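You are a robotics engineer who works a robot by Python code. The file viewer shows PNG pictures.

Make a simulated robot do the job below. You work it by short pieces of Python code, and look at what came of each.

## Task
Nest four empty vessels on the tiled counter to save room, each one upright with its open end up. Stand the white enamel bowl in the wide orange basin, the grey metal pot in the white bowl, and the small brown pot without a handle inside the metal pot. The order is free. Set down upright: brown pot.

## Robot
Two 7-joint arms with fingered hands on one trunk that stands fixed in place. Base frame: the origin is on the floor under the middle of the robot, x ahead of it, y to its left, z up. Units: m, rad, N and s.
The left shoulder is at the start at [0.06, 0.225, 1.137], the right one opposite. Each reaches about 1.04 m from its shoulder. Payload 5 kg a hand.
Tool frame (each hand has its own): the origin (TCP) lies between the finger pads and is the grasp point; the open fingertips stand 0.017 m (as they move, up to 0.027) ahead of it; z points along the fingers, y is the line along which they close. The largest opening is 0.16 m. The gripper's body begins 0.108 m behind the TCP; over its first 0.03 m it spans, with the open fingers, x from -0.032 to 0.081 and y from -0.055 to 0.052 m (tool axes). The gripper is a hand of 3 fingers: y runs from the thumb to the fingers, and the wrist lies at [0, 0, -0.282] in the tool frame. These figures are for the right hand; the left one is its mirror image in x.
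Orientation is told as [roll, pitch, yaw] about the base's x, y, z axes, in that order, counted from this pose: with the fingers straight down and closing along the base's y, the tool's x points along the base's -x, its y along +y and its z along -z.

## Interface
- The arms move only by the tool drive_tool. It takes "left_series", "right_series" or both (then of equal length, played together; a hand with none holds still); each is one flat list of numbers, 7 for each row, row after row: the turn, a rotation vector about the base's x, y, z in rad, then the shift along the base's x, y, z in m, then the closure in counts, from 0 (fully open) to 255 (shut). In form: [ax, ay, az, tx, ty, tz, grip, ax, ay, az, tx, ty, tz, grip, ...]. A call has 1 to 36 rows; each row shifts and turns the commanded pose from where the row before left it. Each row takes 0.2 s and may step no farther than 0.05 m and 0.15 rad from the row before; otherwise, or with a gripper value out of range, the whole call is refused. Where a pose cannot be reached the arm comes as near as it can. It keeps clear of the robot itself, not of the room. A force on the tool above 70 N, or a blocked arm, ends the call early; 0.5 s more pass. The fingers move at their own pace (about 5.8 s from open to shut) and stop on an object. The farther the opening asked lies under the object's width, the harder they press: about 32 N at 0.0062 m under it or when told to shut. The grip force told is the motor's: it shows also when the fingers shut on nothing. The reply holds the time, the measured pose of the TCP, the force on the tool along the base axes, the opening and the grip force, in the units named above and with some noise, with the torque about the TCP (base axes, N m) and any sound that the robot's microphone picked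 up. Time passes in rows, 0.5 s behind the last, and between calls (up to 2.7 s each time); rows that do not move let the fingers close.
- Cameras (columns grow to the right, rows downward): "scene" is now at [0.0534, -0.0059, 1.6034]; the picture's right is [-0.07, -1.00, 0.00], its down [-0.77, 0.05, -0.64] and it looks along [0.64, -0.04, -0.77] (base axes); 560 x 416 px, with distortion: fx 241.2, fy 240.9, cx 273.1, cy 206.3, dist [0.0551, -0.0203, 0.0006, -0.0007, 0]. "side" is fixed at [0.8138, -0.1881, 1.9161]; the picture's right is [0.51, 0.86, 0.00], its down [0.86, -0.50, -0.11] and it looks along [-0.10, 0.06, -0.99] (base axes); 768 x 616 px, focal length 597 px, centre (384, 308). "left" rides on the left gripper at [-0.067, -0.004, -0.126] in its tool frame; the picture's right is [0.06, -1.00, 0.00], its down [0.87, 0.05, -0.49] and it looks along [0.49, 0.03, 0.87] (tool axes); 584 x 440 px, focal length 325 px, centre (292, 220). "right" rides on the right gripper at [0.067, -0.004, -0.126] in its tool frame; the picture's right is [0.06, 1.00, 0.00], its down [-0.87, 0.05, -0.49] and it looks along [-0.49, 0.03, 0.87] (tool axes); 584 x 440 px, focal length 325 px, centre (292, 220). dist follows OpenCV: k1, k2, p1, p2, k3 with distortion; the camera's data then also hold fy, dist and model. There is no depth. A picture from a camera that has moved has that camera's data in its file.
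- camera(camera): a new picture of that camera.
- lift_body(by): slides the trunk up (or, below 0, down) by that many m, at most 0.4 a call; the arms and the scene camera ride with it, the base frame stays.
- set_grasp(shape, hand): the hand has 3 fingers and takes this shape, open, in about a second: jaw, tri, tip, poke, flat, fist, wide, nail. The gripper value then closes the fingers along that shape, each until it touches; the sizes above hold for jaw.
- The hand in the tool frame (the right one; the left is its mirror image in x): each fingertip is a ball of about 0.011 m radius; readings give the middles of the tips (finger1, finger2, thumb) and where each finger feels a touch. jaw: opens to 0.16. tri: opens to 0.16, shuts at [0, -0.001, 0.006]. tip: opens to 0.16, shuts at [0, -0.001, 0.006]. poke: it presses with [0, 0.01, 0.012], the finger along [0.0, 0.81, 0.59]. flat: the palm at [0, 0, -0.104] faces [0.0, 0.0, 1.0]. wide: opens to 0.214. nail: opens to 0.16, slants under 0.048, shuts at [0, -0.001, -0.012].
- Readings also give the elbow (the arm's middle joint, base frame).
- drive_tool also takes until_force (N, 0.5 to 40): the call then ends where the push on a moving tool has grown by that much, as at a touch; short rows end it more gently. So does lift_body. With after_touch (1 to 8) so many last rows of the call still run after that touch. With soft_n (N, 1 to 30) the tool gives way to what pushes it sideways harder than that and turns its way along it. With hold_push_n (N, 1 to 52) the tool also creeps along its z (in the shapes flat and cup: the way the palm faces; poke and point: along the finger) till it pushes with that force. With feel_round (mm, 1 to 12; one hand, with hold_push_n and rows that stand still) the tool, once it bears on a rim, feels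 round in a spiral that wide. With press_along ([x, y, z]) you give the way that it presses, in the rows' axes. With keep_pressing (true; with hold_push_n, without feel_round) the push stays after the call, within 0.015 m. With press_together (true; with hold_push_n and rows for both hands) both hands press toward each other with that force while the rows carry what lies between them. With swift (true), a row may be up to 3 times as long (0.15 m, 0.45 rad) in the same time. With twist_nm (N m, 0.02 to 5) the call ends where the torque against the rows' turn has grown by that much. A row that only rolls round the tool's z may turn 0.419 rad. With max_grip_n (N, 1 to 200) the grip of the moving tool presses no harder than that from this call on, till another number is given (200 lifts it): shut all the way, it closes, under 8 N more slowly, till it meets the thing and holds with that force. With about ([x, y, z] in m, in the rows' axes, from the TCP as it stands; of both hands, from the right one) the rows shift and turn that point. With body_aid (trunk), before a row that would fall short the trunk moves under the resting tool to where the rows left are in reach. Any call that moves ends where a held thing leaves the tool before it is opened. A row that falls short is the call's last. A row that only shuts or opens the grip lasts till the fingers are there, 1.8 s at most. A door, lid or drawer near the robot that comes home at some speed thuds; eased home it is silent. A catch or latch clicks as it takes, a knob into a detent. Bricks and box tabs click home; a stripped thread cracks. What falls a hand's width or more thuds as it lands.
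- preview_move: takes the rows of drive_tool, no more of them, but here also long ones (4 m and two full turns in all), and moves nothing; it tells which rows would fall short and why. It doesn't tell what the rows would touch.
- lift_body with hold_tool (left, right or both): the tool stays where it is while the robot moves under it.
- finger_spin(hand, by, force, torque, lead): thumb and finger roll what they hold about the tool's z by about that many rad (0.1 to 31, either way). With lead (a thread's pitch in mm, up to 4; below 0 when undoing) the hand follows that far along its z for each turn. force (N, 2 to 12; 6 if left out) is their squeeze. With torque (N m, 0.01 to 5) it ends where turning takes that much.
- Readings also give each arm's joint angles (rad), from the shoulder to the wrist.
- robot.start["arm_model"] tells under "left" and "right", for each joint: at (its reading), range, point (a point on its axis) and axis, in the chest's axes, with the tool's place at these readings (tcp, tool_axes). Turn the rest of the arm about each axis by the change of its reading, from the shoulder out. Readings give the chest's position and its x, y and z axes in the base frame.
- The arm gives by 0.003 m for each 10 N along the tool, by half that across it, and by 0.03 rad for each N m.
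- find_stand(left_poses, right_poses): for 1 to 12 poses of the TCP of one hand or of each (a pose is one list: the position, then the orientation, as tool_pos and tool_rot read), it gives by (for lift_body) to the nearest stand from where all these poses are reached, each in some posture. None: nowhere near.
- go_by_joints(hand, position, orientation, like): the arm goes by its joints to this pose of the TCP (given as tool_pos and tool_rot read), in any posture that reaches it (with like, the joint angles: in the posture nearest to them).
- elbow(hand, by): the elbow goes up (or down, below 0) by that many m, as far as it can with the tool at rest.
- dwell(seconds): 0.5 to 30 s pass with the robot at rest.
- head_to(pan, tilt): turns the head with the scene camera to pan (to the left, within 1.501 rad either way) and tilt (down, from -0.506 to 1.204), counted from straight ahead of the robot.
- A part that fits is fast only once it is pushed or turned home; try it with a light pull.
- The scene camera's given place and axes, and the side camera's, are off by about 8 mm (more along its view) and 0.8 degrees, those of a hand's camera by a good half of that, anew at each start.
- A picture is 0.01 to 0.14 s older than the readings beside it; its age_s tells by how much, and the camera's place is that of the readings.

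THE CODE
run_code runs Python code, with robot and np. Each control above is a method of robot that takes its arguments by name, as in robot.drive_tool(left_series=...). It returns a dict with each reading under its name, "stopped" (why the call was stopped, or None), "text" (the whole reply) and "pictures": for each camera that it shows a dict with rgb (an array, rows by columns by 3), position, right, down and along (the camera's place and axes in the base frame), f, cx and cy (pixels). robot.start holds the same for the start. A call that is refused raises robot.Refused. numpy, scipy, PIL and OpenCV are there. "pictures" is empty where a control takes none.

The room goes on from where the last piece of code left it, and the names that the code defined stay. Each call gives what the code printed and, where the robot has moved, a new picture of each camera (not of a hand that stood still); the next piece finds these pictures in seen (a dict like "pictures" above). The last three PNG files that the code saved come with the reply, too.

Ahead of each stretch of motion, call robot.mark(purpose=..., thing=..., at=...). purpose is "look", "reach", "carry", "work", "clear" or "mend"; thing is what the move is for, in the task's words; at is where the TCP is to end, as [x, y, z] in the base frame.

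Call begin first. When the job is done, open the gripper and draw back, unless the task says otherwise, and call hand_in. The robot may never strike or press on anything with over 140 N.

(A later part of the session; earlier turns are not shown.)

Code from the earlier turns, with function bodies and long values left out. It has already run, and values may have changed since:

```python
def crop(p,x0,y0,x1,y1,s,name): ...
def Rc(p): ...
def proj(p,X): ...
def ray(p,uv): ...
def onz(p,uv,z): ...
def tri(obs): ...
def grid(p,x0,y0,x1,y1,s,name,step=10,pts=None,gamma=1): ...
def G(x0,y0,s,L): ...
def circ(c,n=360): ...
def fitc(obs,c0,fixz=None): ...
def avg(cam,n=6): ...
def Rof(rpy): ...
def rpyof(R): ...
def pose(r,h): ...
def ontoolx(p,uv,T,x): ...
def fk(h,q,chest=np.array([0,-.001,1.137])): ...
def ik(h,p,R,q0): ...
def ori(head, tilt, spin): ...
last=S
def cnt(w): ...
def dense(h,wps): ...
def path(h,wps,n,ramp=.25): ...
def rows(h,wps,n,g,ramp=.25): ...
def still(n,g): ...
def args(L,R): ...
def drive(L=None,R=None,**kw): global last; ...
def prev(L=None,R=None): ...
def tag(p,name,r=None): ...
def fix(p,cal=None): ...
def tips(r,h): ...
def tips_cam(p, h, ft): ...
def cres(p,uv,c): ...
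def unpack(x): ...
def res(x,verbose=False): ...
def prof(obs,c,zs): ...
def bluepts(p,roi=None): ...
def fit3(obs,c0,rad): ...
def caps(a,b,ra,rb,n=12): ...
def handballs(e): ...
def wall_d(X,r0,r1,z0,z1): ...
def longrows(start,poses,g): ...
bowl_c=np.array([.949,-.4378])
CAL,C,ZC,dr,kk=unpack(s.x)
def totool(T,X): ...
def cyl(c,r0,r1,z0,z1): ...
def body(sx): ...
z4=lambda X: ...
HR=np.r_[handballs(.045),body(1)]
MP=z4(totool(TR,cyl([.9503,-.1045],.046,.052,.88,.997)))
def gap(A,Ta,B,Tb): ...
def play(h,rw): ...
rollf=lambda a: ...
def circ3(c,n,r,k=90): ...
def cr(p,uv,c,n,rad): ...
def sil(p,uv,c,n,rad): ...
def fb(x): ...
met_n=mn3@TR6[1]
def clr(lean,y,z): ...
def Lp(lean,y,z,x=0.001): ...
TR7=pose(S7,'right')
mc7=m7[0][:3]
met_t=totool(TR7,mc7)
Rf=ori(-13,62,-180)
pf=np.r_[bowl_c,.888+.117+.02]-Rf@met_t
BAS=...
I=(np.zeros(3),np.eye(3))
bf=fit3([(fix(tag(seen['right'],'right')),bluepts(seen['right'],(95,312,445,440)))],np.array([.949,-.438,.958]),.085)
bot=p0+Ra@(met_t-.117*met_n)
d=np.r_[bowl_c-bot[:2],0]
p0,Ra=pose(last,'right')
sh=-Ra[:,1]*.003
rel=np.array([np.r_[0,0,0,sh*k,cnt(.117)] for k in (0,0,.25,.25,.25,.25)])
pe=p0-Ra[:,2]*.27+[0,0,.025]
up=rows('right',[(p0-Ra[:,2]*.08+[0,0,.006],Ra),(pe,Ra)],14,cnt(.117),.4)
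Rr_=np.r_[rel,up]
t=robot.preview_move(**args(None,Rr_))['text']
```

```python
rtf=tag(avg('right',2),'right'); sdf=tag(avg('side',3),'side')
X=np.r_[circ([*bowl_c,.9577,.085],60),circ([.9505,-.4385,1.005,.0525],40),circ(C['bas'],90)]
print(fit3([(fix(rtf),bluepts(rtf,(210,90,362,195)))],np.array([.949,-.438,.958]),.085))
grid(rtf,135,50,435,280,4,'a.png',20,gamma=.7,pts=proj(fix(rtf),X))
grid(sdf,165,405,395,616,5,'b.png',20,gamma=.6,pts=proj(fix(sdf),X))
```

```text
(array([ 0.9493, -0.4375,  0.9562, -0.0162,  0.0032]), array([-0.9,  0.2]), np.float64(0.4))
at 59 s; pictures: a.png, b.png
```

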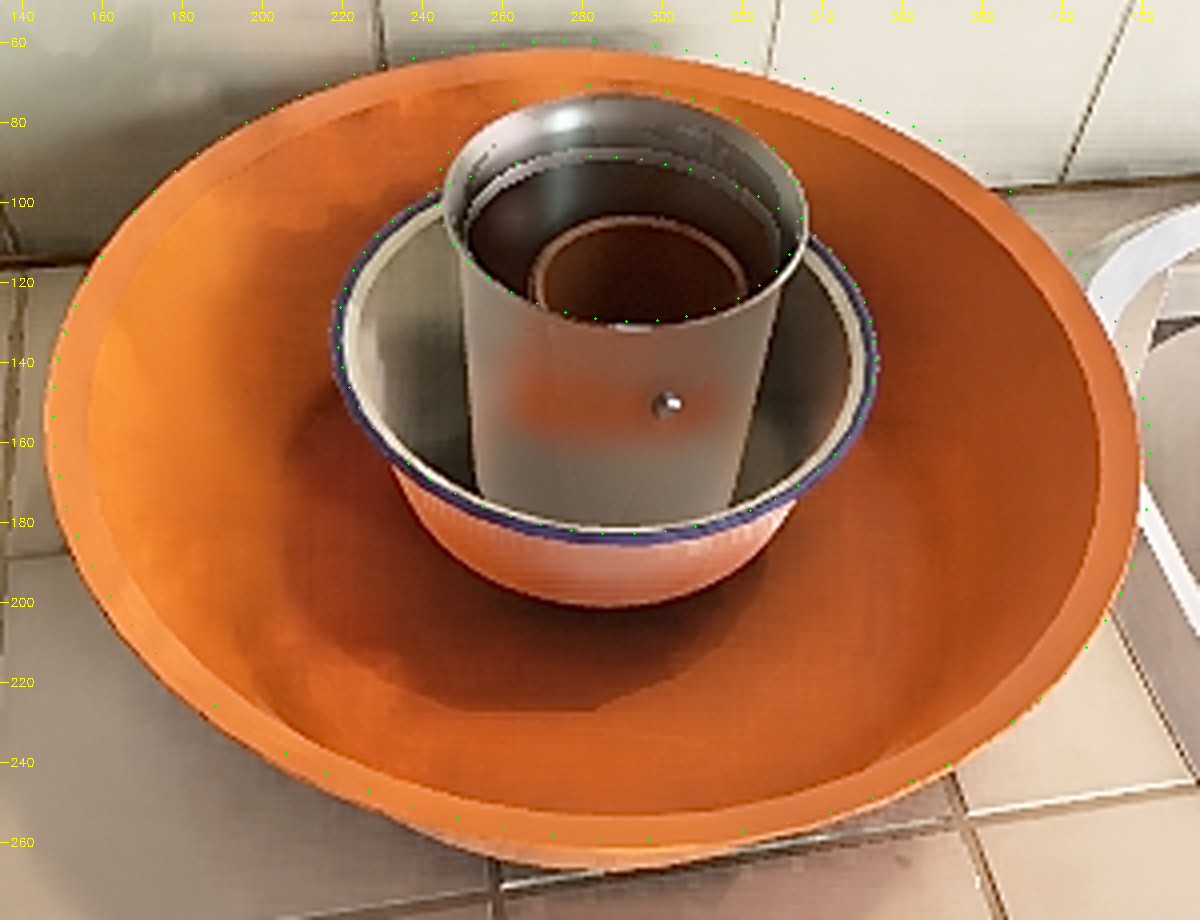

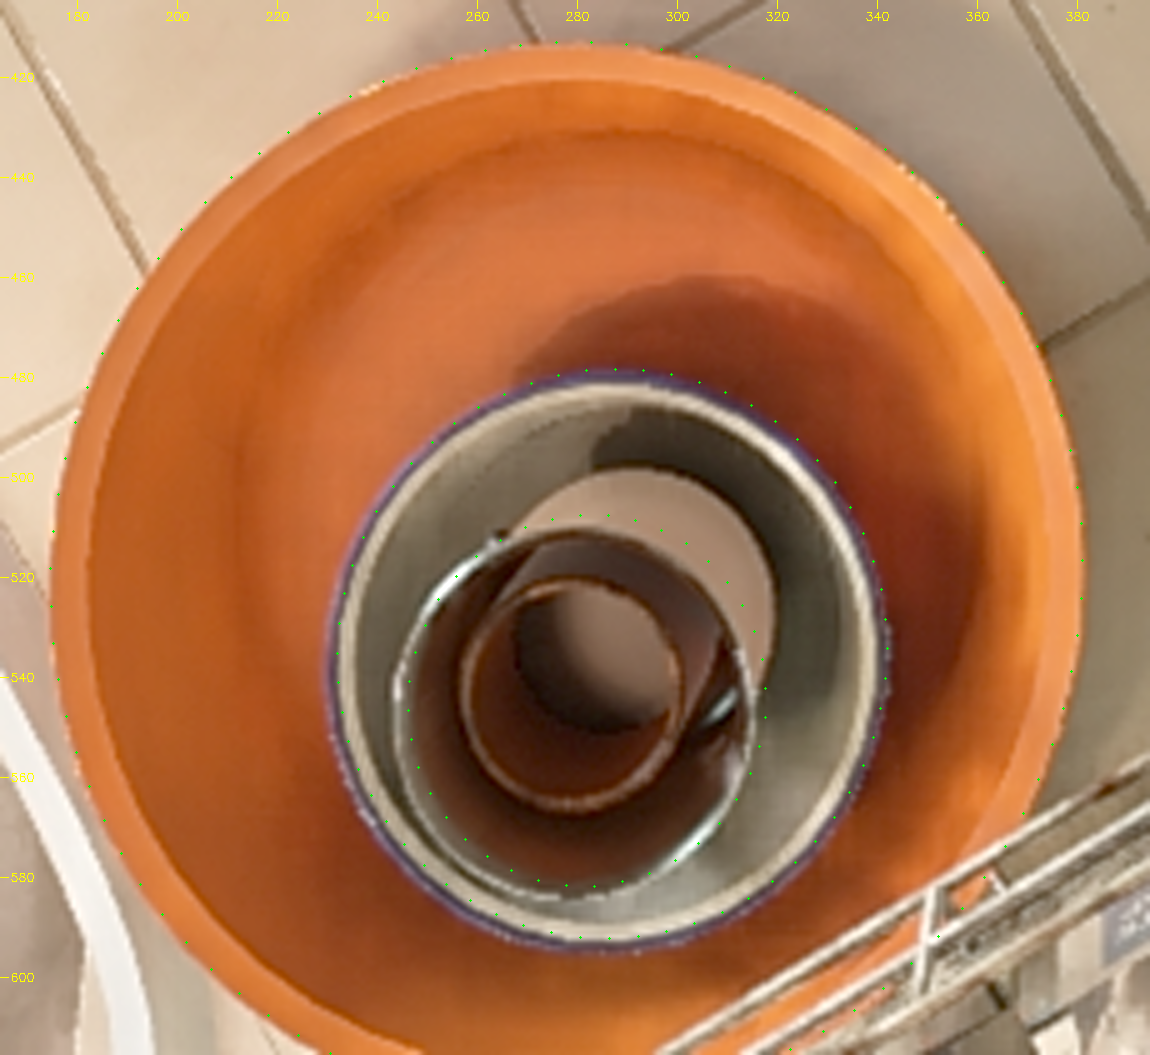

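Request:
hand_in()

```text
Handed in.
```

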